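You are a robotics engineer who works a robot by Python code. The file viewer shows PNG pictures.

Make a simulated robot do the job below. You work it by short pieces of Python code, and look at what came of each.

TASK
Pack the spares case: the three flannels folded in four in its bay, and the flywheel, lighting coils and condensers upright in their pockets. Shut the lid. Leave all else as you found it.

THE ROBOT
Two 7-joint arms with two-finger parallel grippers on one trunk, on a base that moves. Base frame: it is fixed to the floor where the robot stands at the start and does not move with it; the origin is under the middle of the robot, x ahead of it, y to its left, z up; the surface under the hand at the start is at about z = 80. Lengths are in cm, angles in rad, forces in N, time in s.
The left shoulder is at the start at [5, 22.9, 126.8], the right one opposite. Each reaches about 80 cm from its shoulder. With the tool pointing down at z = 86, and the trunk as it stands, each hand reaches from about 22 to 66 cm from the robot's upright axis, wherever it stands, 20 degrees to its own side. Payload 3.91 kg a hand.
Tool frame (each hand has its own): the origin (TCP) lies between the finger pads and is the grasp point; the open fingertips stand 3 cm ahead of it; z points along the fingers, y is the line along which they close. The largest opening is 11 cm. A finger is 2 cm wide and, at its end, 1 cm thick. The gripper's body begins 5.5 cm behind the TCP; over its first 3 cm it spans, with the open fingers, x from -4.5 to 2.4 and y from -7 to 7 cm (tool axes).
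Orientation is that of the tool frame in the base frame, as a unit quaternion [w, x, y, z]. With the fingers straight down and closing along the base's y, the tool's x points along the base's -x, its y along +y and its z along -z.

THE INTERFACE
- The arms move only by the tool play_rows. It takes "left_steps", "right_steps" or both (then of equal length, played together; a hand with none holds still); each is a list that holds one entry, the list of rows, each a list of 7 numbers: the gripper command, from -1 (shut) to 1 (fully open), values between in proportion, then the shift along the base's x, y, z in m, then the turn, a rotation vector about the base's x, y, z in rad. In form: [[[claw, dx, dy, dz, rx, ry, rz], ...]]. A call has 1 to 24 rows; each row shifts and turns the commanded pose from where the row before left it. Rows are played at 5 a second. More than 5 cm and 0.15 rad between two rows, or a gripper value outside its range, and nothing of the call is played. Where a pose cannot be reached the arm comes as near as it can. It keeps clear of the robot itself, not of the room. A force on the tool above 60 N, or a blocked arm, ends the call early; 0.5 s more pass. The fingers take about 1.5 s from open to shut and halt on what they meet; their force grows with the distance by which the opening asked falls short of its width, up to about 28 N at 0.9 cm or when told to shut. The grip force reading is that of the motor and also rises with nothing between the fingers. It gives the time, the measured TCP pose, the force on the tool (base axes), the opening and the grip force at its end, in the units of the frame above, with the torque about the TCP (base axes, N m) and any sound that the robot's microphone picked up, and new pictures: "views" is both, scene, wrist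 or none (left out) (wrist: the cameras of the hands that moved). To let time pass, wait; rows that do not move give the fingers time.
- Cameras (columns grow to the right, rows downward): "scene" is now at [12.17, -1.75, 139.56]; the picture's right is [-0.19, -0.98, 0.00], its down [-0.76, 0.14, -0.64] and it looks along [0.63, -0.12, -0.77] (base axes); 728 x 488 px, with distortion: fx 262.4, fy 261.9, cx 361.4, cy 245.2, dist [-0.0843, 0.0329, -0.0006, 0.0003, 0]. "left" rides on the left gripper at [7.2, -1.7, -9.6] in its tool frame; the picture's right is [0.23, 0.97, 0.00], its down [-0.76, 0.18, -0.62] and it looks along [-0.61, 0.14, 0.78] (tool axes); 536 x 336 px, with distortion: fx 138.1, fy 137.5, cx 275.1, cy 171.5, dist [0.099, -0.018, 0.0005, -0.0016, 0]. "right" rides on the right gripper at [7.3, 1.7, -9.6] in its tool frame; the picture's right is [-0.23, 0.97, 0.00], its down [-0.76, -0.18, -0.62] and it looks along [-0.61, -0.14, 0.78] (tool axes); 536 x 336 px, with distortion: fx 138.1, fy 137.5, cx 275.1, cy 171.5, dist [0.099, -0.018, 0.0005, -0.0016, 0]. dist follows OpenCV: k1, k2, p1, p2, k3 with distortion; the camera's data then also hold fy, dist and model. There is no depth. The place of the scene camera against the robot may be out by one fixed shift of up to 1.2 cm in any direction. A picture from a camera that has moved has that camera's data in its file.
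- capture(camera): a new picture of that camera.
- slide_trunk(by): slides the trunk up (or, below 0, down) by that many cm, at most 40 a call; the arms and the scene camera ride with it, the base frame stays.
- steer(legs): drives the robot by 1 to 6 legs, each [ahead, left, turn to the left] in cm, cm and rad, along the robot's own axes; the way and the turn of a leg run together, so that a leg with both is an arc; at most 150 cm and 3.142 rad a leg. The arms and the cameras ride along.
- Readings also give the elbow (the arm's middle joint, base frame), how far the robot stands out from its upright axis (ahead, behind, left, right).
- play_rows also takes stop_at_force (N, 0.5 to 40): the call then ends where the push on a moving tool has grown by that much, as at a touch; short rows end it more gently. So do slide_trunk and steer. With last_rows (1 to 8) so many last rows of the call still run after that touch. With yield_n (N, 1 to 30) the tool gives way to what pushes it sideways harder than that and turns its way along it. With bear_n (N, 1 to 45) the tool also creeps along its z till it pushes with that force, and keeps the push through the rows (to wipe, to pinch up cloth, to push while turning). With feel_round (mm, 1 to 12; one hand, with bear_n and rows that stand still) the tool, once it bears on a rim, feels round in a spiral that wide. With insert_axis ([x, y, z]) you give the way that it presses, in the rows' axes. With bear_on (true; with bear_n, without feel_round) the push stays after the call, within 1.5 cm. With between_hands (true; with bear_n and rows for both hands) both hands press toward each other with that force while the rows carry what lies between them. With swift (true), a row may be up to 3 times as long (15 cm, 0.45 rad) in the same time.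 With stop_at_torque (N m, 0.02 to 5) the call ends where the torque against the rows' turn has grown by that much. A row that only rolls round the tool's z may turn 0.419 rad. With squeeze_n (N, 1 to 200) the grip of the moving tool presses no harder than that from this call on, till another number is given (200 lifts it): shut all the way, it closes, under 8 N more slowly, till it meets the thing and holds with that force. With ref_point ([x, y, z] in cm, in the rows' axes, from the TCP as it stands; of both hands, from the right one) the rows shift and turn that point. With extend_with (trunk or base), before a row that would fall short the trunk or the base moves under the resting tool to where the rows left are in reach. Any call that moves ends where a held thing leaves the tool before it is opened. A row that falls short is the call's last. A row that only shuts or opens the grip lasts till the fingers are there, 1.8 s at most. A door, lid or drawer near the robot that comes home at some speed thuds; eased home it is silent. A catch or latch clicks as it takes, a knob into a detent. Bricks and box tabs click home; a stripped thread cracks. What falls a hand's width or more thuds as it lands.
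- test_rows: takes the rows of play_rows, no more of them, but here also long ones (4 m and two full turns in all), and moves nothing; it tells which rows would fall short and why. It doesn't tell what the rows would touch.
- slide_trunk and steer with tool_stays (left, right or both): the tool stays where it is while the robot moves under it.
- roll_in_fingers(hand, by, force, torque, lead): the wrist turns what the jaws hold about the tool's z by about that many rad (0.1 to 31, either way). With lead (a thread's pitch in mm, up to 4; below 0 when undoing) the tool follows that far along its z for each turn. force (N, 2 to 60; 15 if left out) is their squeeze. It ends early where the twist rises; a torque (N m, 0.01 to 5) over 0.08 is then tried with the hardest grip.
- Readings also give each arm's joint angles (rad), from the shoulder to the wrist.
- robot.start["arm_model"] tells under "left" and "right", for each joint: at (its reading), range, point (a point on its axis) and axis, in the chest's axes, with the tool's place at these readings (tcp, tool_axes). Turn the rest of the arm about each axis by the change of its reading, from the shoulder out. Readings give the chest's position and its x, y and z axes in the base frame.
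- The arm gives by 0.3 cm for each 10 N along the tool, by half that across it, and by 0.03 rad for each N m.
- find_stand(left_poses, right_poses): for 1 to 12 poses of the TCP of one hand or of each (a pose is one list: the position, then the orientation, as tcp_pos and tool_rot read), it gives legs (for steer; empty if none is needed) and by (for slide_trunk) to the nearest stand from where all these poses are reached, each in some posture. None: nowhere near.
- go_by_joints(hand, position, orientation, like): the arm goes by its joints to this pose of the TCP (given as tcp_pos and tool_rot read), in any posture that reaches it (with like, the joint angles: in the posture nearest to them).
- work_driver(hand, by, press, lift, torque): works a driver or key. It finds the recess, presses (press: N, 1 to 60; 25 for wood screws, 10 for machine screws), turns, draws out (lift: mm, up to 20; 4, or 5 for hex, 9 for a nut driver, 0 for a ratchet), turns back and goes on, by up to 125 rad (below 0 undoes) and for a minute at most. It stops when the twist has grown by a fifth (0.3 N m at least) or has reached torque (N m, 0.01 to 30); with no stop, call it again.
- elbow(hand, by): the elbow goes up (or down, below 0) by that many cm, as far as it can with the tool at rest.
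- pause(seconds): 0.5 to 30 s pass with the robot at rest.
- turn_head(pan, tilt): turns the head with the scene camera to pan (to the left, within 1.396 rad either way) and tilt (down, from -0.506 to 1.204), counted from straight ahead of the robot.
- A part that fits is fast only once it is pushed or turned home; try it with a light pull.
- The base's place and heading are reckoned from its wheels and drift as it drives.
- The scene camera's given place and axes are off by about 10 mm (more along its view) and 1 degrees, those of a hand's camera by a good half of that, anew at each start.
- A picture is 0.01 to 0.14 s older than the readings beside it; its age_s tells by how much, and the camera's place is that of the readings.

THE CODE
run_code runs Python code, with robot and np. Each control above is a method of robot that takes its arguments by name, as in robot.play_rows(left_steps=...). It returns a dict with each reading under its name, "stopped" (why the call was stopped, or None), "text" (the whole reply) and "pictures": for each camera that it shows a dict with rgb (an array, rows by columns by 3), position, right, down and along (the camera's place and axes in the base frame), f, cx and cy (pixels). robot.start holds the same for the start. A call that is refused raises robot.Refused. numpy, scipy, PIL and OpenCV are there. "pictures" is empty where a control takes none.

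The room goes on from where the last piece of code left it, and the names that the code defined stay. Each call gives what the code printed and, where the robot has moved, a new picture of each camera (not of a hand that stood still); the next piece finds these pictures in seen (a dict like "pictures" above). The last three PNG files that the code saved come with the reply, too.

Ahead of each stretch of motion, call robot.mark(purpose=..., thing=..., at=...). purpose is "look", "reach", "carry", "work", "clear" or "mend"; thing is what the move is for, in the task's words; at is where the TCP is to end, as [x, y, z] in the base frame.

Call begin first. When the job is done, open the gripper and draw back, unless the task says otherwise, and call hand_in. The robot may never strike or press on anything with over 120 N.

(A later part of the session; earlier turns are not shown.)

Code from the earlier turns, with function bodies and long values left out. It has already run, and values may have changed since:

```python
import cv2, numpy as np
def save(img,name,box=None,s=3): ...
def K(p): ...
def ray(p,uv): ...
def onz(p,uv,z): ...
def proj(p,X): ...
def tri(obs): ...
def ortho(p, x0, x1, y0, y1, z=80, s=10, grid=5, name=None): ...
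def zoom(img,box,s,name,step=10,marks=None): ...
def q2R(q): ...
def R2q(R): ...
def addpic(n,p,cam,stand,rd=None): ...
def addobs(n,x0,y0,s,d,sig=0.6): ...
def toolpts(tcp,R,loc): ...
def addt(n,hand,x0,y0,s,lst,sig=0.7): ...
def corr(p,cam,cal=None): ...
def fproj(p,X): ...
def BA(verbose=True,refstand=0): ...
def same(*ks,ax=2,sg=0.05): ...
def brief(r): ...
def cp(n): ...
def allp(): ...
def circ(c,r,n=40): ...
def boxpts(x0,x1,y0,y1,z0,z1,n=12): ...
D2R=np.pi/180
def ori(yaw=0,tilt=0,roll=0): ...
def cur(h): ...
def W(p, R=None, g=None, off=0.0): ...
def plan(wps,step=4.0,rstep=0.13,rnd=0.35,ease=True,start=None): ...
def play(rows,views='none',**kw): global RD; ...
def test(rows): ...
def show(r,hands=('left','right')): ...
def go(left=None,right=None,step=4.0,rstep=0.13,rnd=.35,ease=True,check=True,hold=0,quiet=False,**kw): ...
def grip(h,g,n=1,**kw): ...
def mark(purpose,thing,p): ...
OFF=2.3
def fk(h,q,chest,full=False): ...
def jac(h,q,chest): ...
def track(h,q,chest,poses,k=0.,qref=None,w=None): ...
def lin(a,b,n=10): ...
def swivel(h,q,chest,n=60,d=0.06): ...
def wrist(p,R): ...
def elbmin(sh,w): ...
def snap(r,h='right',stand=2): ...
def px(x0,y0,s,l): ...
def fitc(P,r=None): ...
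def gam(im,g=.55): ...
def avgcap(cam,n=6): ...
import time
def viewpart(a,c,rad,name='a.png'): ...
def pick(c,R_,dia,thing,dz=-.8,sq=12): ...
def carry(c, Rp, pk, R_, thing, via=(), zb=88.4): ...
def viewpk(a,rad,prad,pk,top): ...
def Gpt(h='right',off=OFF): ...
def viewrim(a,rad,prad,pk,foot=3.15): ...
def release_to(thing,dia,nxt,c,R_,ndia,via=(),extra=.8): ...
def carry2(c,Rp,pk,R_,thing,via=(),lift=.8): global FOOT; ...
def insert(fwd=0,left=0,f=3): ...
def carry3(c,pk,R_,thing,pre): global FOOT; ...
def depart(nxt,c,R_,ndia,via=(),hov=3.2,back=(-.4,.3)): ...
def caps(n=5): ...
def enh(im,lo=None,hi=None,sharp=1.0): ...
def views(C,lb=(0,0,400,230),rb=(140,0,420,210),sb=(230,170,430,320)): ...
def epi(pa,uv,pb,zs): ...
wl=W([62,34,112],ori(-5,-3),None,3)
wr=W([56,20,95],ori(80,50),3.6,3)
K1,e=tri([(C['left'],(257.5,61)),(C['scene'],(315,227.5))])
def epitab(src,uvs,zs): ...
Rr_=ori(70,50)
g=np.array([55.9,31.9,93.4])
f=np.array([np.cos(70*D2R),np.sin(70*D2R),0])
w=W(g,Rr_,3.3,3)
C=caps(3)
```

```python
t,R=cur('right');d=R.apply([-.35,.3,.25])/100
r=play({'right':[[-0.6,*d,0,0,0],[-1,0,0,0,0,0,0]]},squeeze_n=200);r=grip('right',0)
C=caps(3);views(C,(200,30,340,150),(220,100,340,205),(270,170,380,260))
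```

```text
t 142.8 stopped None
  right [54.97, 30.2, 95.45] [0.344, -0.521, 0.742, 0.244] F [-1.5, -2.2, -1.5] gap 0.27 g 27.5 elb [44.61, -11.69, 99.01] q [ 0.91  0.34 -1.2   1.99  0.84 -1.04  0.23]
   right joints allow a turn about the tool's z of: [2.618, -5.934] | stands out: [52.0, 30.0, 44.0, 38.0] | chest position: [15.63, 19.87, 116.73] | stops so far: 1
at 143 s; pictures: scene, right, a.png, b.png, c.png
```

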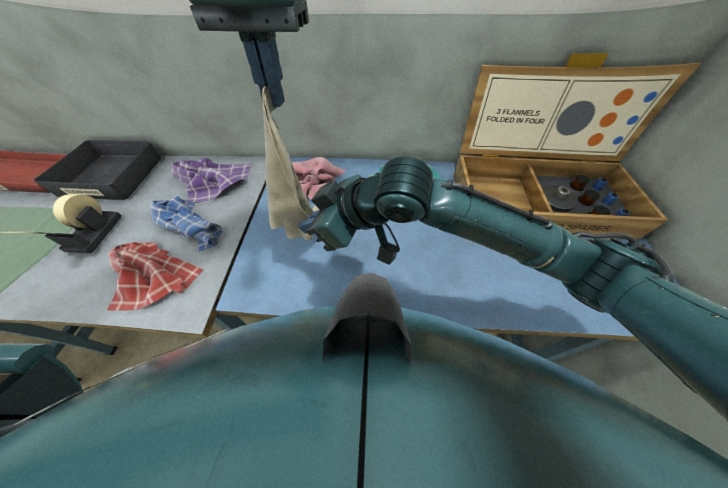

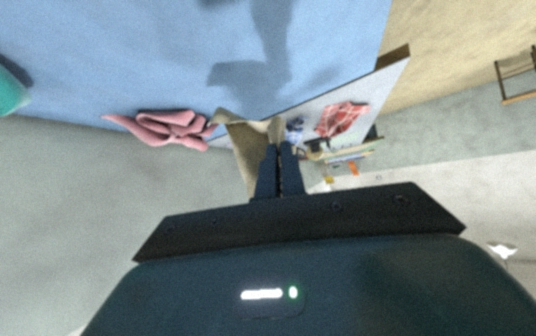

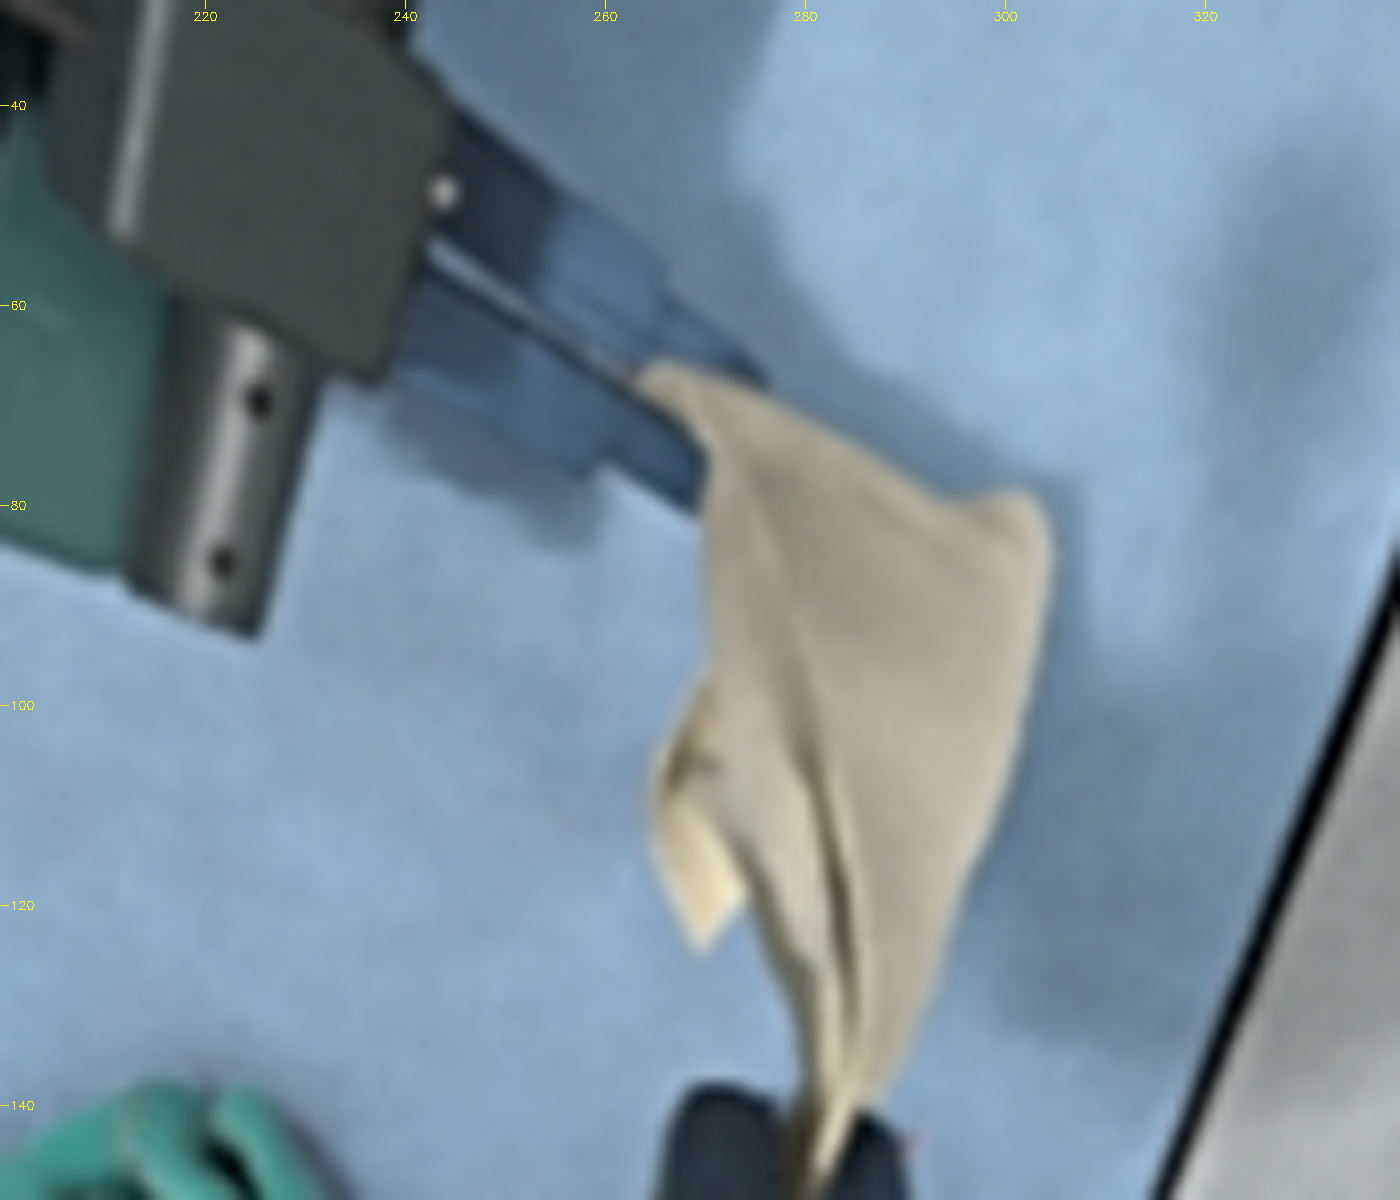

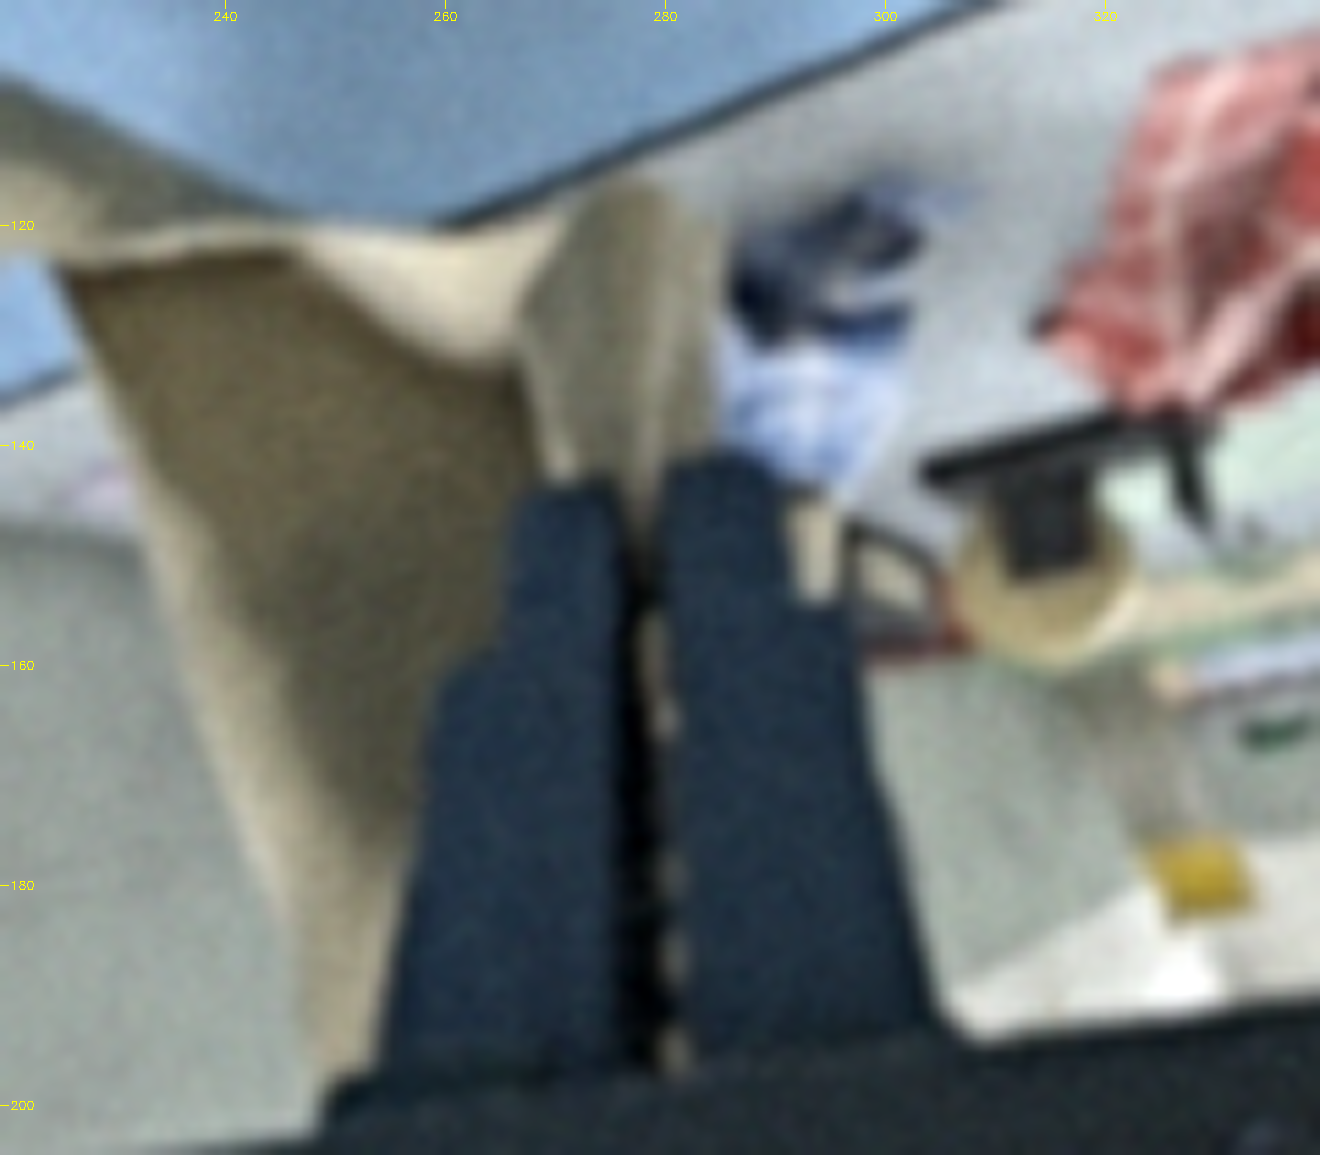

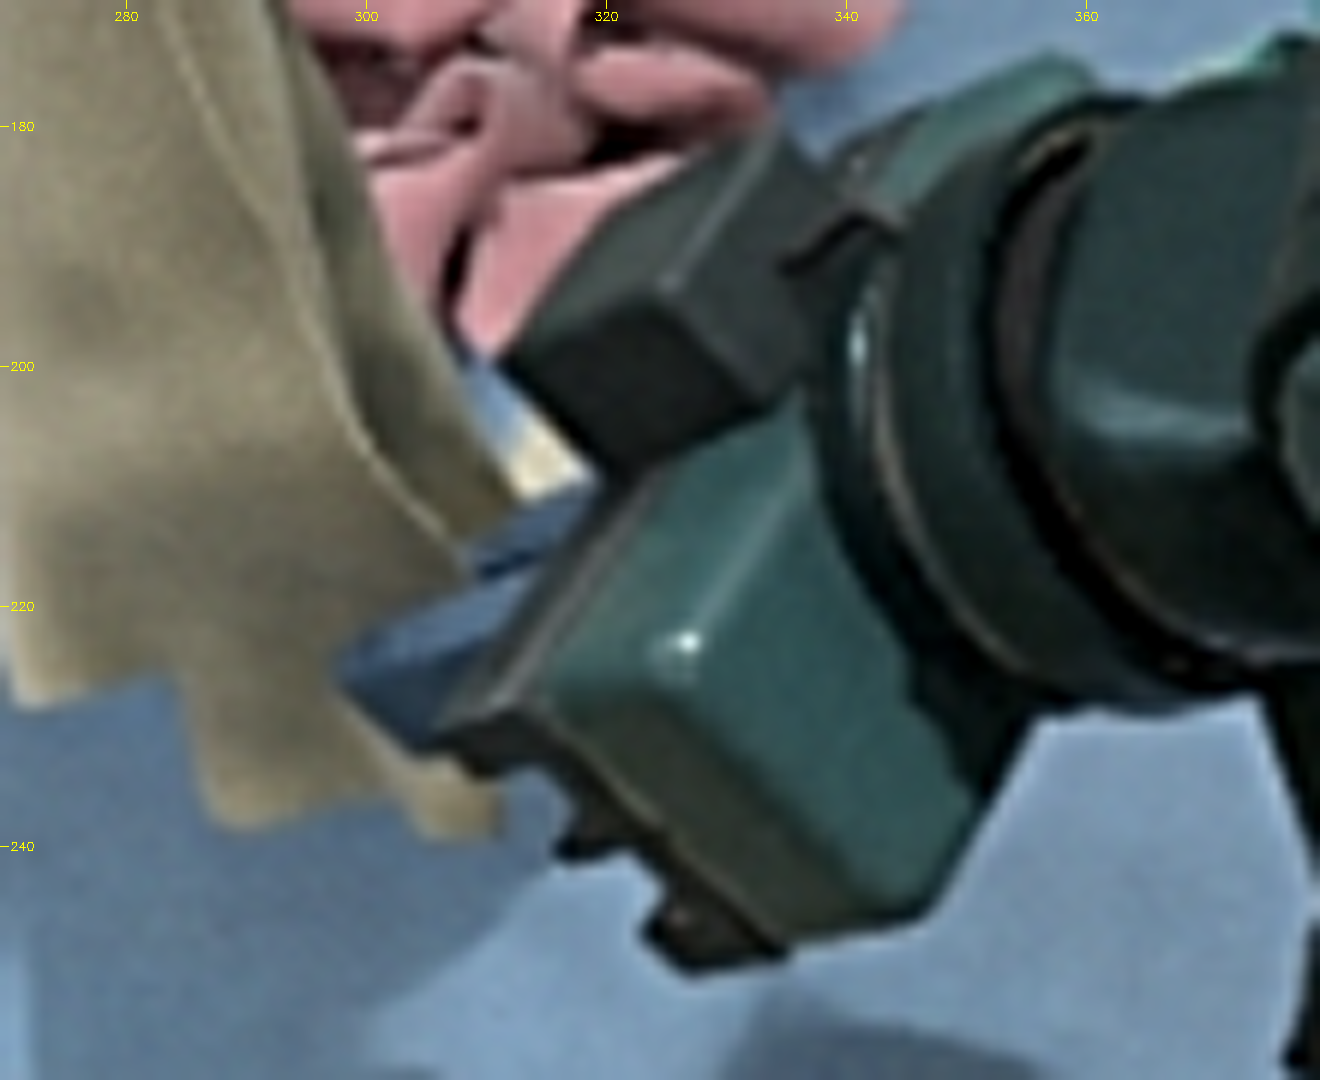

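```python
print(Gpt('left'),Gpt('right'),np.linalg.norm(Gpt('left')-Gpt('right')))
wl=W([58,34,107],ori(88,0),None,OFF);wr=W([58,14.5,107],ori(90,5),None,OFF)
mark('work','flannel',wr[0])
r=go(left=[W([60,35,110],ori(40,0),None,OFF),wl],right=[W([57,21,100],ori(80,30),None,OFF),wr],step=2.5,rstep=.12,hold=3)
C=caps(3);views(C,(100,0,450,200),(100,0,450,210),(240,60,500,290))
```

```text
[ 61.986  33.935 112.613] [55.559 31.857 93.968] 19.830735515157063
t 146.8 stopped None
  left [58.09, 33.97, 109.23] [-0.001, -0.693, 0.721, -0.002] F [0.4, -0.1, 0.7] gap 0.2 g 27.8 elb [43.6, 60.42, 127.9] q [ 2.04  0.67 -1.78  1.84 -1.2   1.55 -0.48]
  right [58.03, 14.31, 109.28] [-0.031, 0.706, -0.706, -0.032] F [0.1, -0.4, 0.1] gap 0.27 g 28.0 elb [49.29, -14.59, 118.9] q [ 1.62  0.44 -1.27  1.75  1.7  -1.79 -0.23]
   left joints allow a turn about the tool's z of: [2.618, -3.84] | right joints allow a turn about the tool's z of: [3.316, -2.793] | stands out: [48.0, 30.0, 47.0, 41.0] | chest position: [15.63, 19.89, 116.72] | stops so far: 1
at 147 s; pictures: scene, right, left, a.png, b.png, c.png
```

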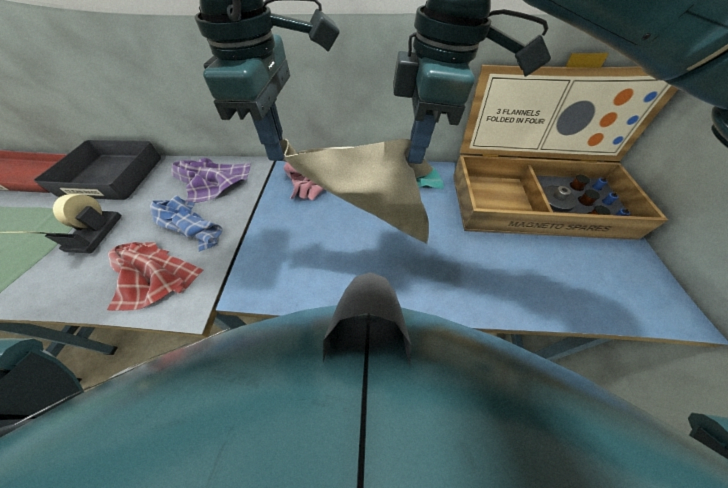

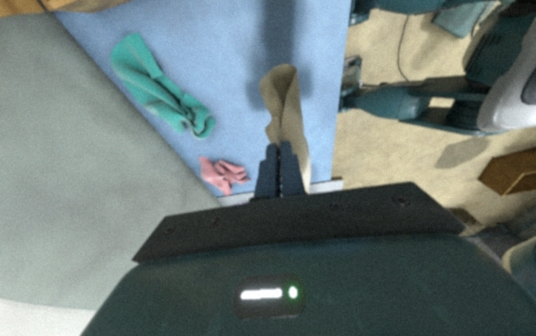

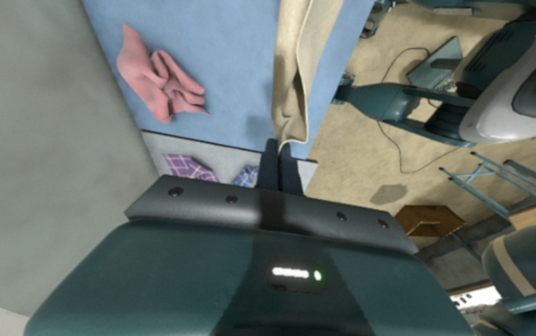

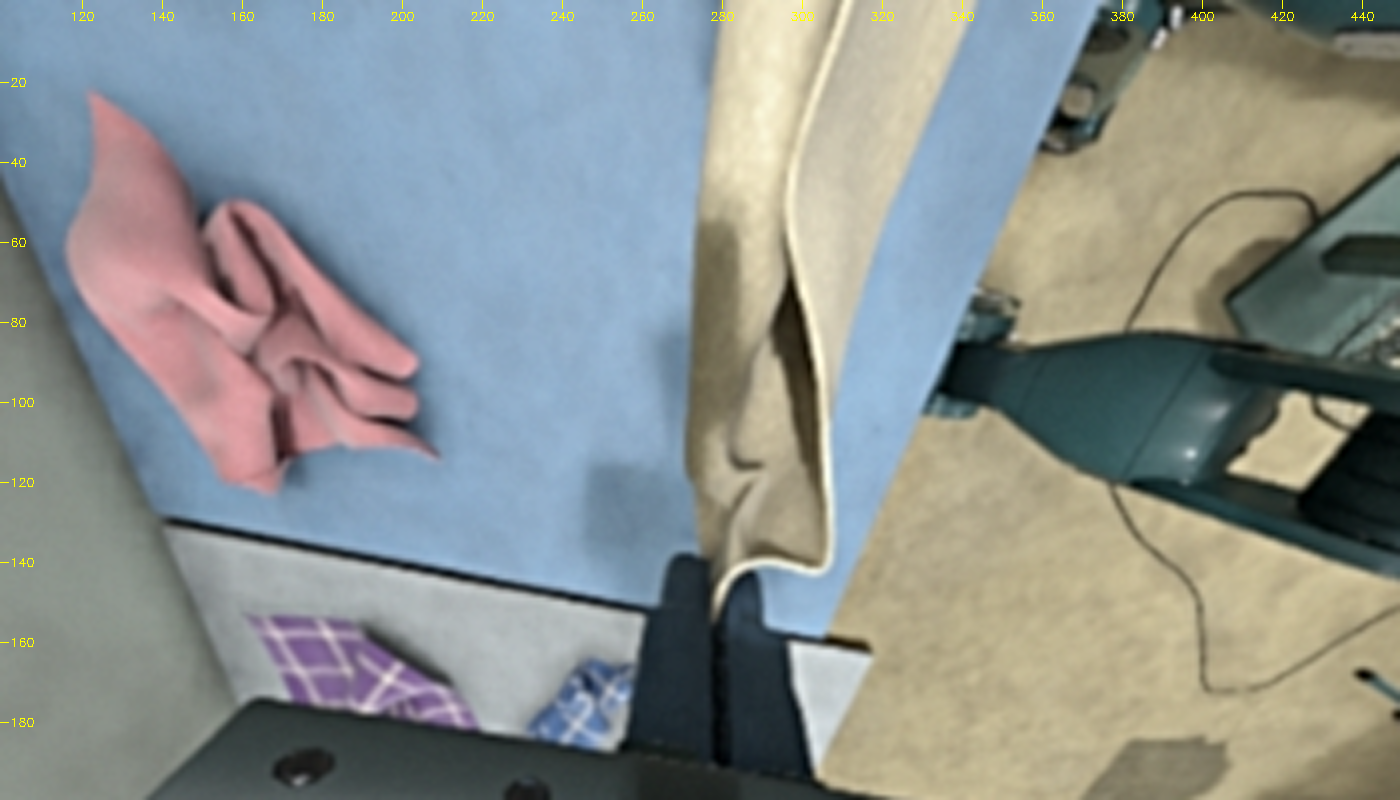

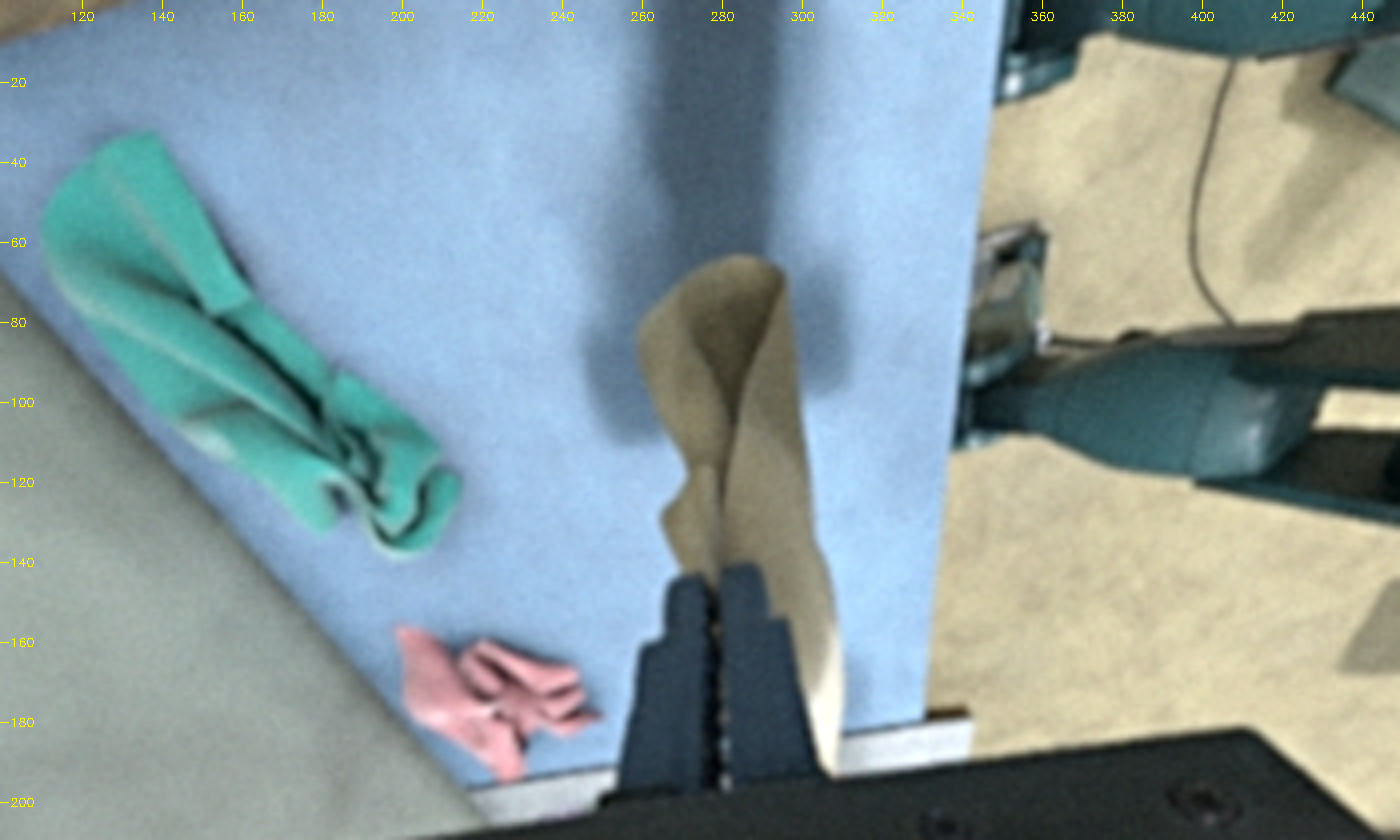

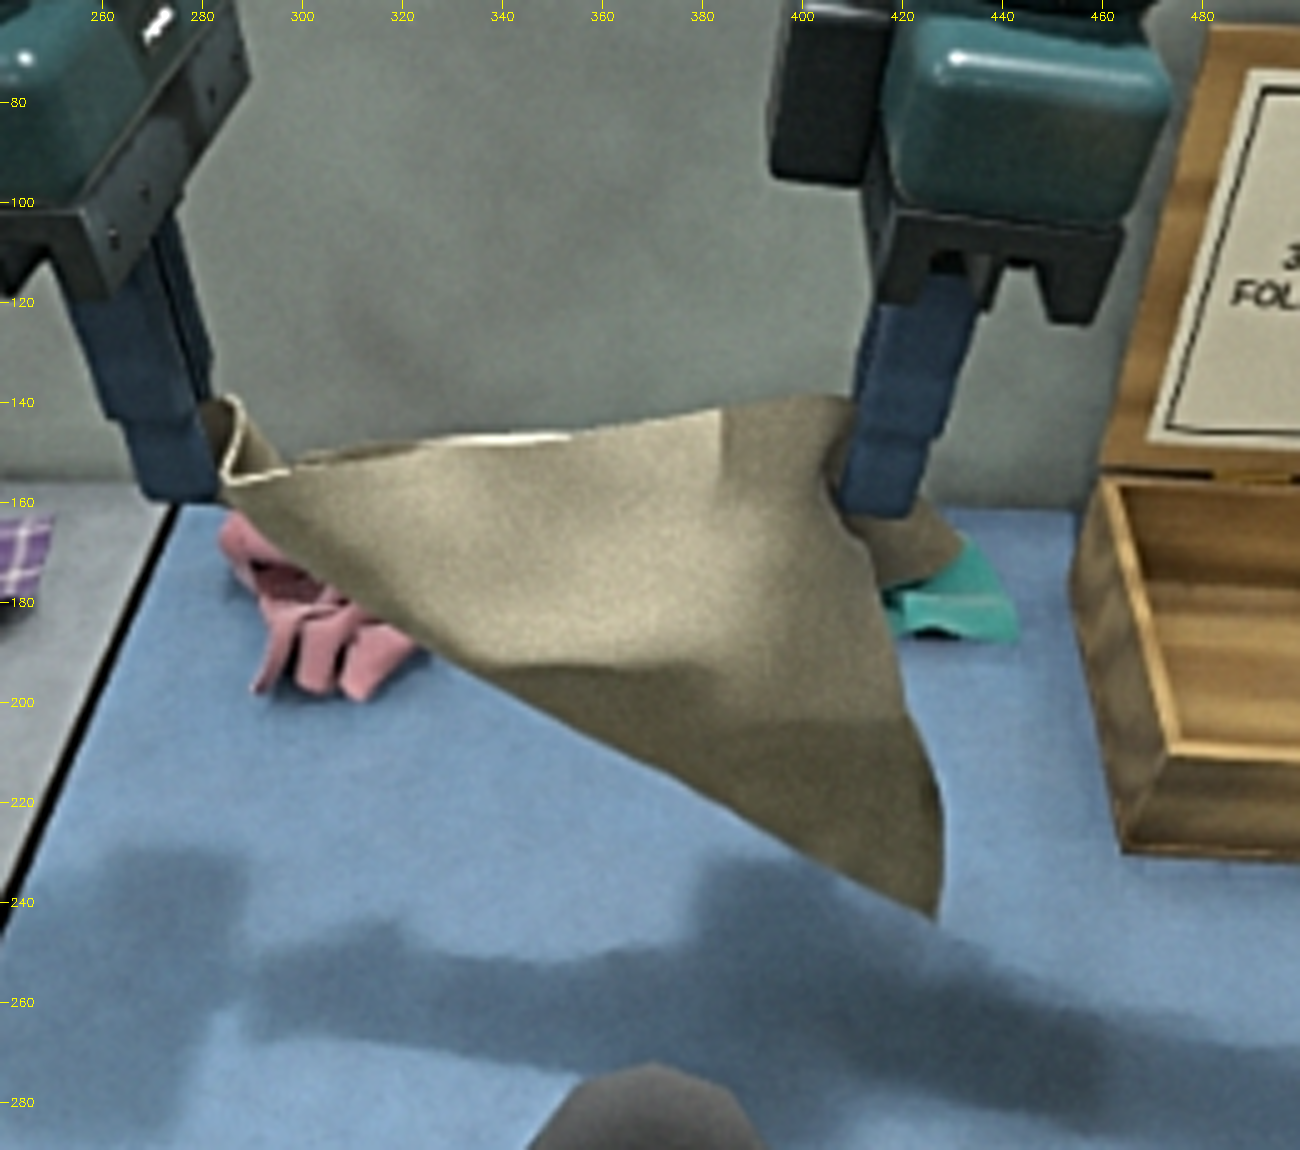

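```python
print(tri([(C['scene'],(432,168)),(C['right'],(276,116))]))
epitab('scene',[(432,168),(424,159),(427,243),(428,220)],[86,90,94,98,102,104,106])
epitab('right',[(265,128),(260,84),(285,64)],[90,94,98,102,104,106])
zoom(enh(gam(C['right']['rgb'],.8),sharp=.8),(240,50,330,170),12,'a.png',10);zoom(enh(gam(C['scene']['rgb'],.8),sharp=.8),(385,125,455,200),16,'b.png',10);
```

```text
(array([ 57.713,  11.829, 104.791]), [0.04813945115172149, 0.048139451151736616])
(432, 168) ['left', 'right']
[[     81.8       5.6      86.      861.4    1514.9     131.2      65.7]
 [     76.7       7.       90.      956.3    2075.3     150.2      72.5]
 [     71.6       8.3      94.     1082.6    3303.4     173.6      81. ]
 [     66.5       9.6      98.     1122.8    6874.6     203.       91.7]
 [     61.3      10.9     102.    -1039.6   24677.      241.1     105.2]
 [     58.8      11.6     104.   -11861.2   71046.9     264.8     113.4]
 [     56.2      12.3     106.  -116288.4  369708.9     293.4     122.9]]
(424, 159) ['left', 'right']
[[    85.5      7.3     86.     789.6   1120.9    122.9     81.9]
 [    80.       8.5     90.     870.1   1455.2    140.8     88.4]
 [    74.5      9.7     94.     995.3   2151.8    162.8     96.4]
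 [    69.1     10.8     98.    1169.4   4019.9    190.5    106.5]
 [    63.6     12.     102.     893.7  12047.6    226.2    119.4]
 [    60.9     12.6    104.   -1671.4  29754.4    248.3    127.3]
 [    58.1     13.2    106.  -24706.6 118832.5    274.7    136.4]]
(427, 243) ['left', 'right']
[[   58.1     9.1    86.    319.8  -145.7   268.8    56.8]
 [   55.2    10.1    90.    350.9  -138.7   287.9    62.6]
 [   52.3    11.1    94.    379.2  -105.3   312.2    69.6]
 [   49.4    12.1    98.    350.3    33.4   344.3    78.1]
 [   46.5    13.1   102.   -180.9   739.2   389.9    89. ]
 [   45.     13.6   104.  -1605.5  2129.7   421.1    96. ]
 [   43.6    14.1   106.  -7520.3  6910.1   460.6   104.9]]
(428, 220) ['left', 'right']
[[    64.3      8.4     86.     265.2   -140.5    234.      61. ]
 [    60.8      9.4     90.     294.1   -122.4    252.6     67.3]
 [    57.3     10.5     94.     318.5    -62.2    275.8     74.8]
 [    53.8     11.6     98.     277.8    158.2    305.9     83.9]
 [    50.3     12.6    102.    -357.2   1256.8    347.6     95.4]
 [    48.6     13.2    104.   -2160.3   3516.1    375.8    102.5]
 [    46.8     13.7    106.  -10468.4  11991.5    411.8    111.1]]
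(265, 128) ['scene', 'left']
[[     61.7      19.5      90.      376.5     214.9     270.2     -34. ]
 [     61.       17.6      94.      387.      203.6     279.6     -85.9]
 [     60.3      15.8      98.      399.3     190.3     295.3    -148. ]
 [     59.5      14.      102.      413.7     174.8     210.2     694.7]
 [     59.2      13.1     104.      421.9     166.    -1480.    12093. ]
 [     58.8      12.1     106.      430.9     156.3 -196365.2 1113352.5]]
(260, 84) ['scene', 'left']
[[ 6.030e+01  1.180e+01  9.000e+01  4.162e+02  2.214e+02  2.979e+02 -1.470e+02]
 [ 5.980e+01  1.100e+01  9.400e+01  4.238e+02  2.094e+02  2.993e+02 -8.350e+01]
 [ 5.930e+01  1.030e+01  9.800e+01  4.326e+02  1.954e+02  1.202e+02  1.314e+03]
 [ 5.880e+01  9.600e+00  1.020e+02  4.428e+02  1.790e+02 -1.266e+04  7.679e+04]
 [ 5.850e+01  9.200e+00  1.040e+02  4.486e+02  1.697e+02 -1.071e+06  5.669e+06]
 [ 5.820e+01  8.800e+00  1.060e+02  4.549e+02  1.596e+02  7.594e+07 -3.594e+08]]
(285, 64) ['scene', 'left']
[[       55.7        10.2        90.        426.5       240.9       346.3      -140. ]
 [       55.8         9.7        94.        433.6       226.6       310.8        18.9]
 [       56.          9.2        98.        441.8       210.2      -321.3      2431.6]
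 [       56.1         8.7       102.        451.3       191.1    -41541.8    148995. ]
 [       56.2         8.4       104.        456.6       180.4  -5684527.3  19502230. ]
 [       56.2         8.1       106.        462.3       168.8  23352255.6 -77041591.9]]
at 147 s; pictures: a.png, b.png
```

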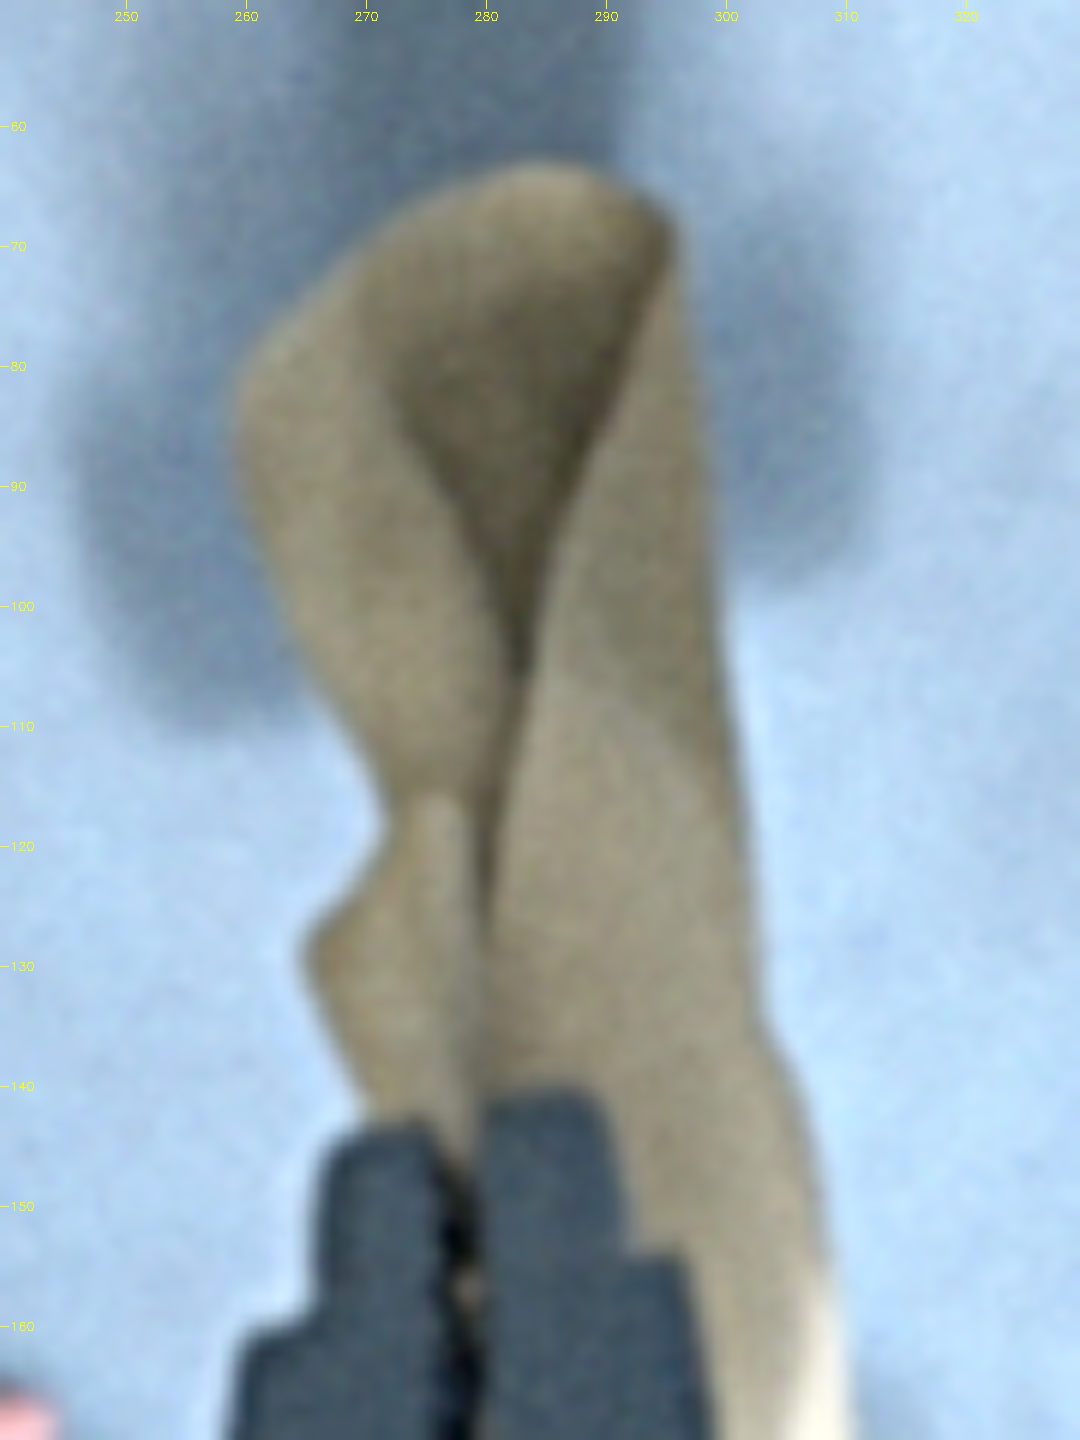

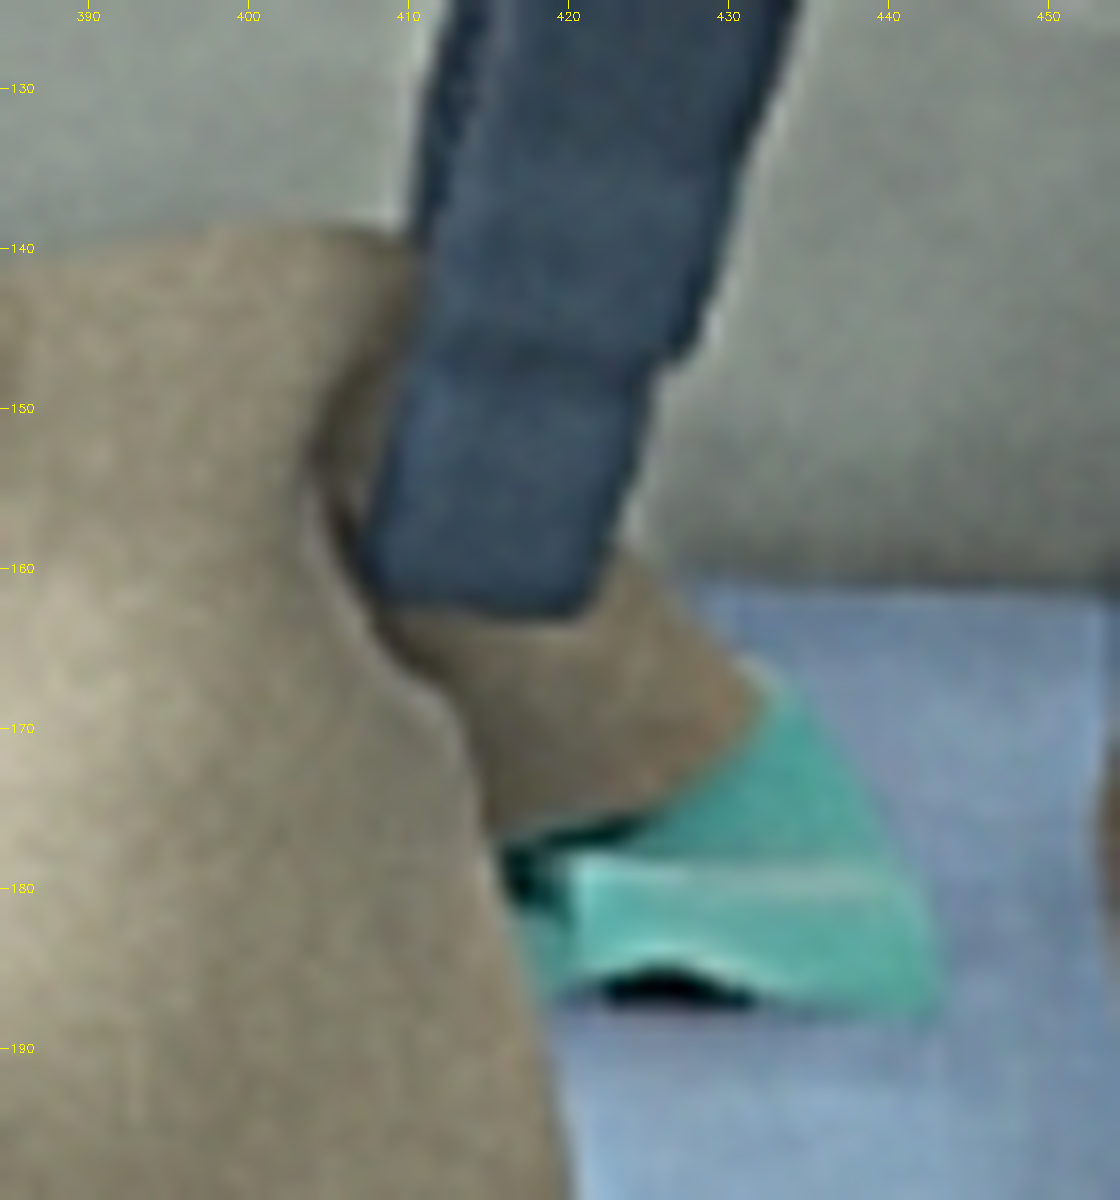

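```python
mark('mend','flannel',[58,11.5,109.3])
r=play({'right':[[-1,0,-.005,0,0,0,0]]*6},stop_at_force=3);show(r)
C=caps(3);views(C,(200,0,400,170),(220,40,350,190),(260,110,480,270))
```

```text
t 149.1 stopped stopped in row 6 (right hand): the force on the tool changed by as much as was asked; the commanded pose now lies on the row's line, as far along as the tool got
  left [58.1, 33.79, 109.32] [-0.004, -0.692, 0.722, -0.006] F [0.2, -2.8, 1.1] gap 0.2 g 27.9 elb [43.7, 60.51, 127.91] q [ 2.04  0.67 -1.78  1.84 -1.2   1.55 -0.48]
  right [57.98, 11.82, 109.23] [-0.032, 0.706, -0.706, -0.033] F [0.3, 2.5, -0.2] gap 0.27 g 28.4 elb [48.09, -17.09, 119.9] q [ 1.66  0.53 -1.32  1.79  1.75 -1.75 -0.27]
   right joints allow a turn about the tool's z of: [3.316, -2.618] | stands out: [48.0, 30.0, 47.0, 43.0] | chest position: [15.63, 19.88, 116.82] | stops so far: 1 | stopped in row 6 (right hand): the force on the tool changed by as much as was asked; the commanded pose now lies on the row's line, as far along as the tool got
at 149 s; pictures: scene, right, a.png, b.png, c.png
```

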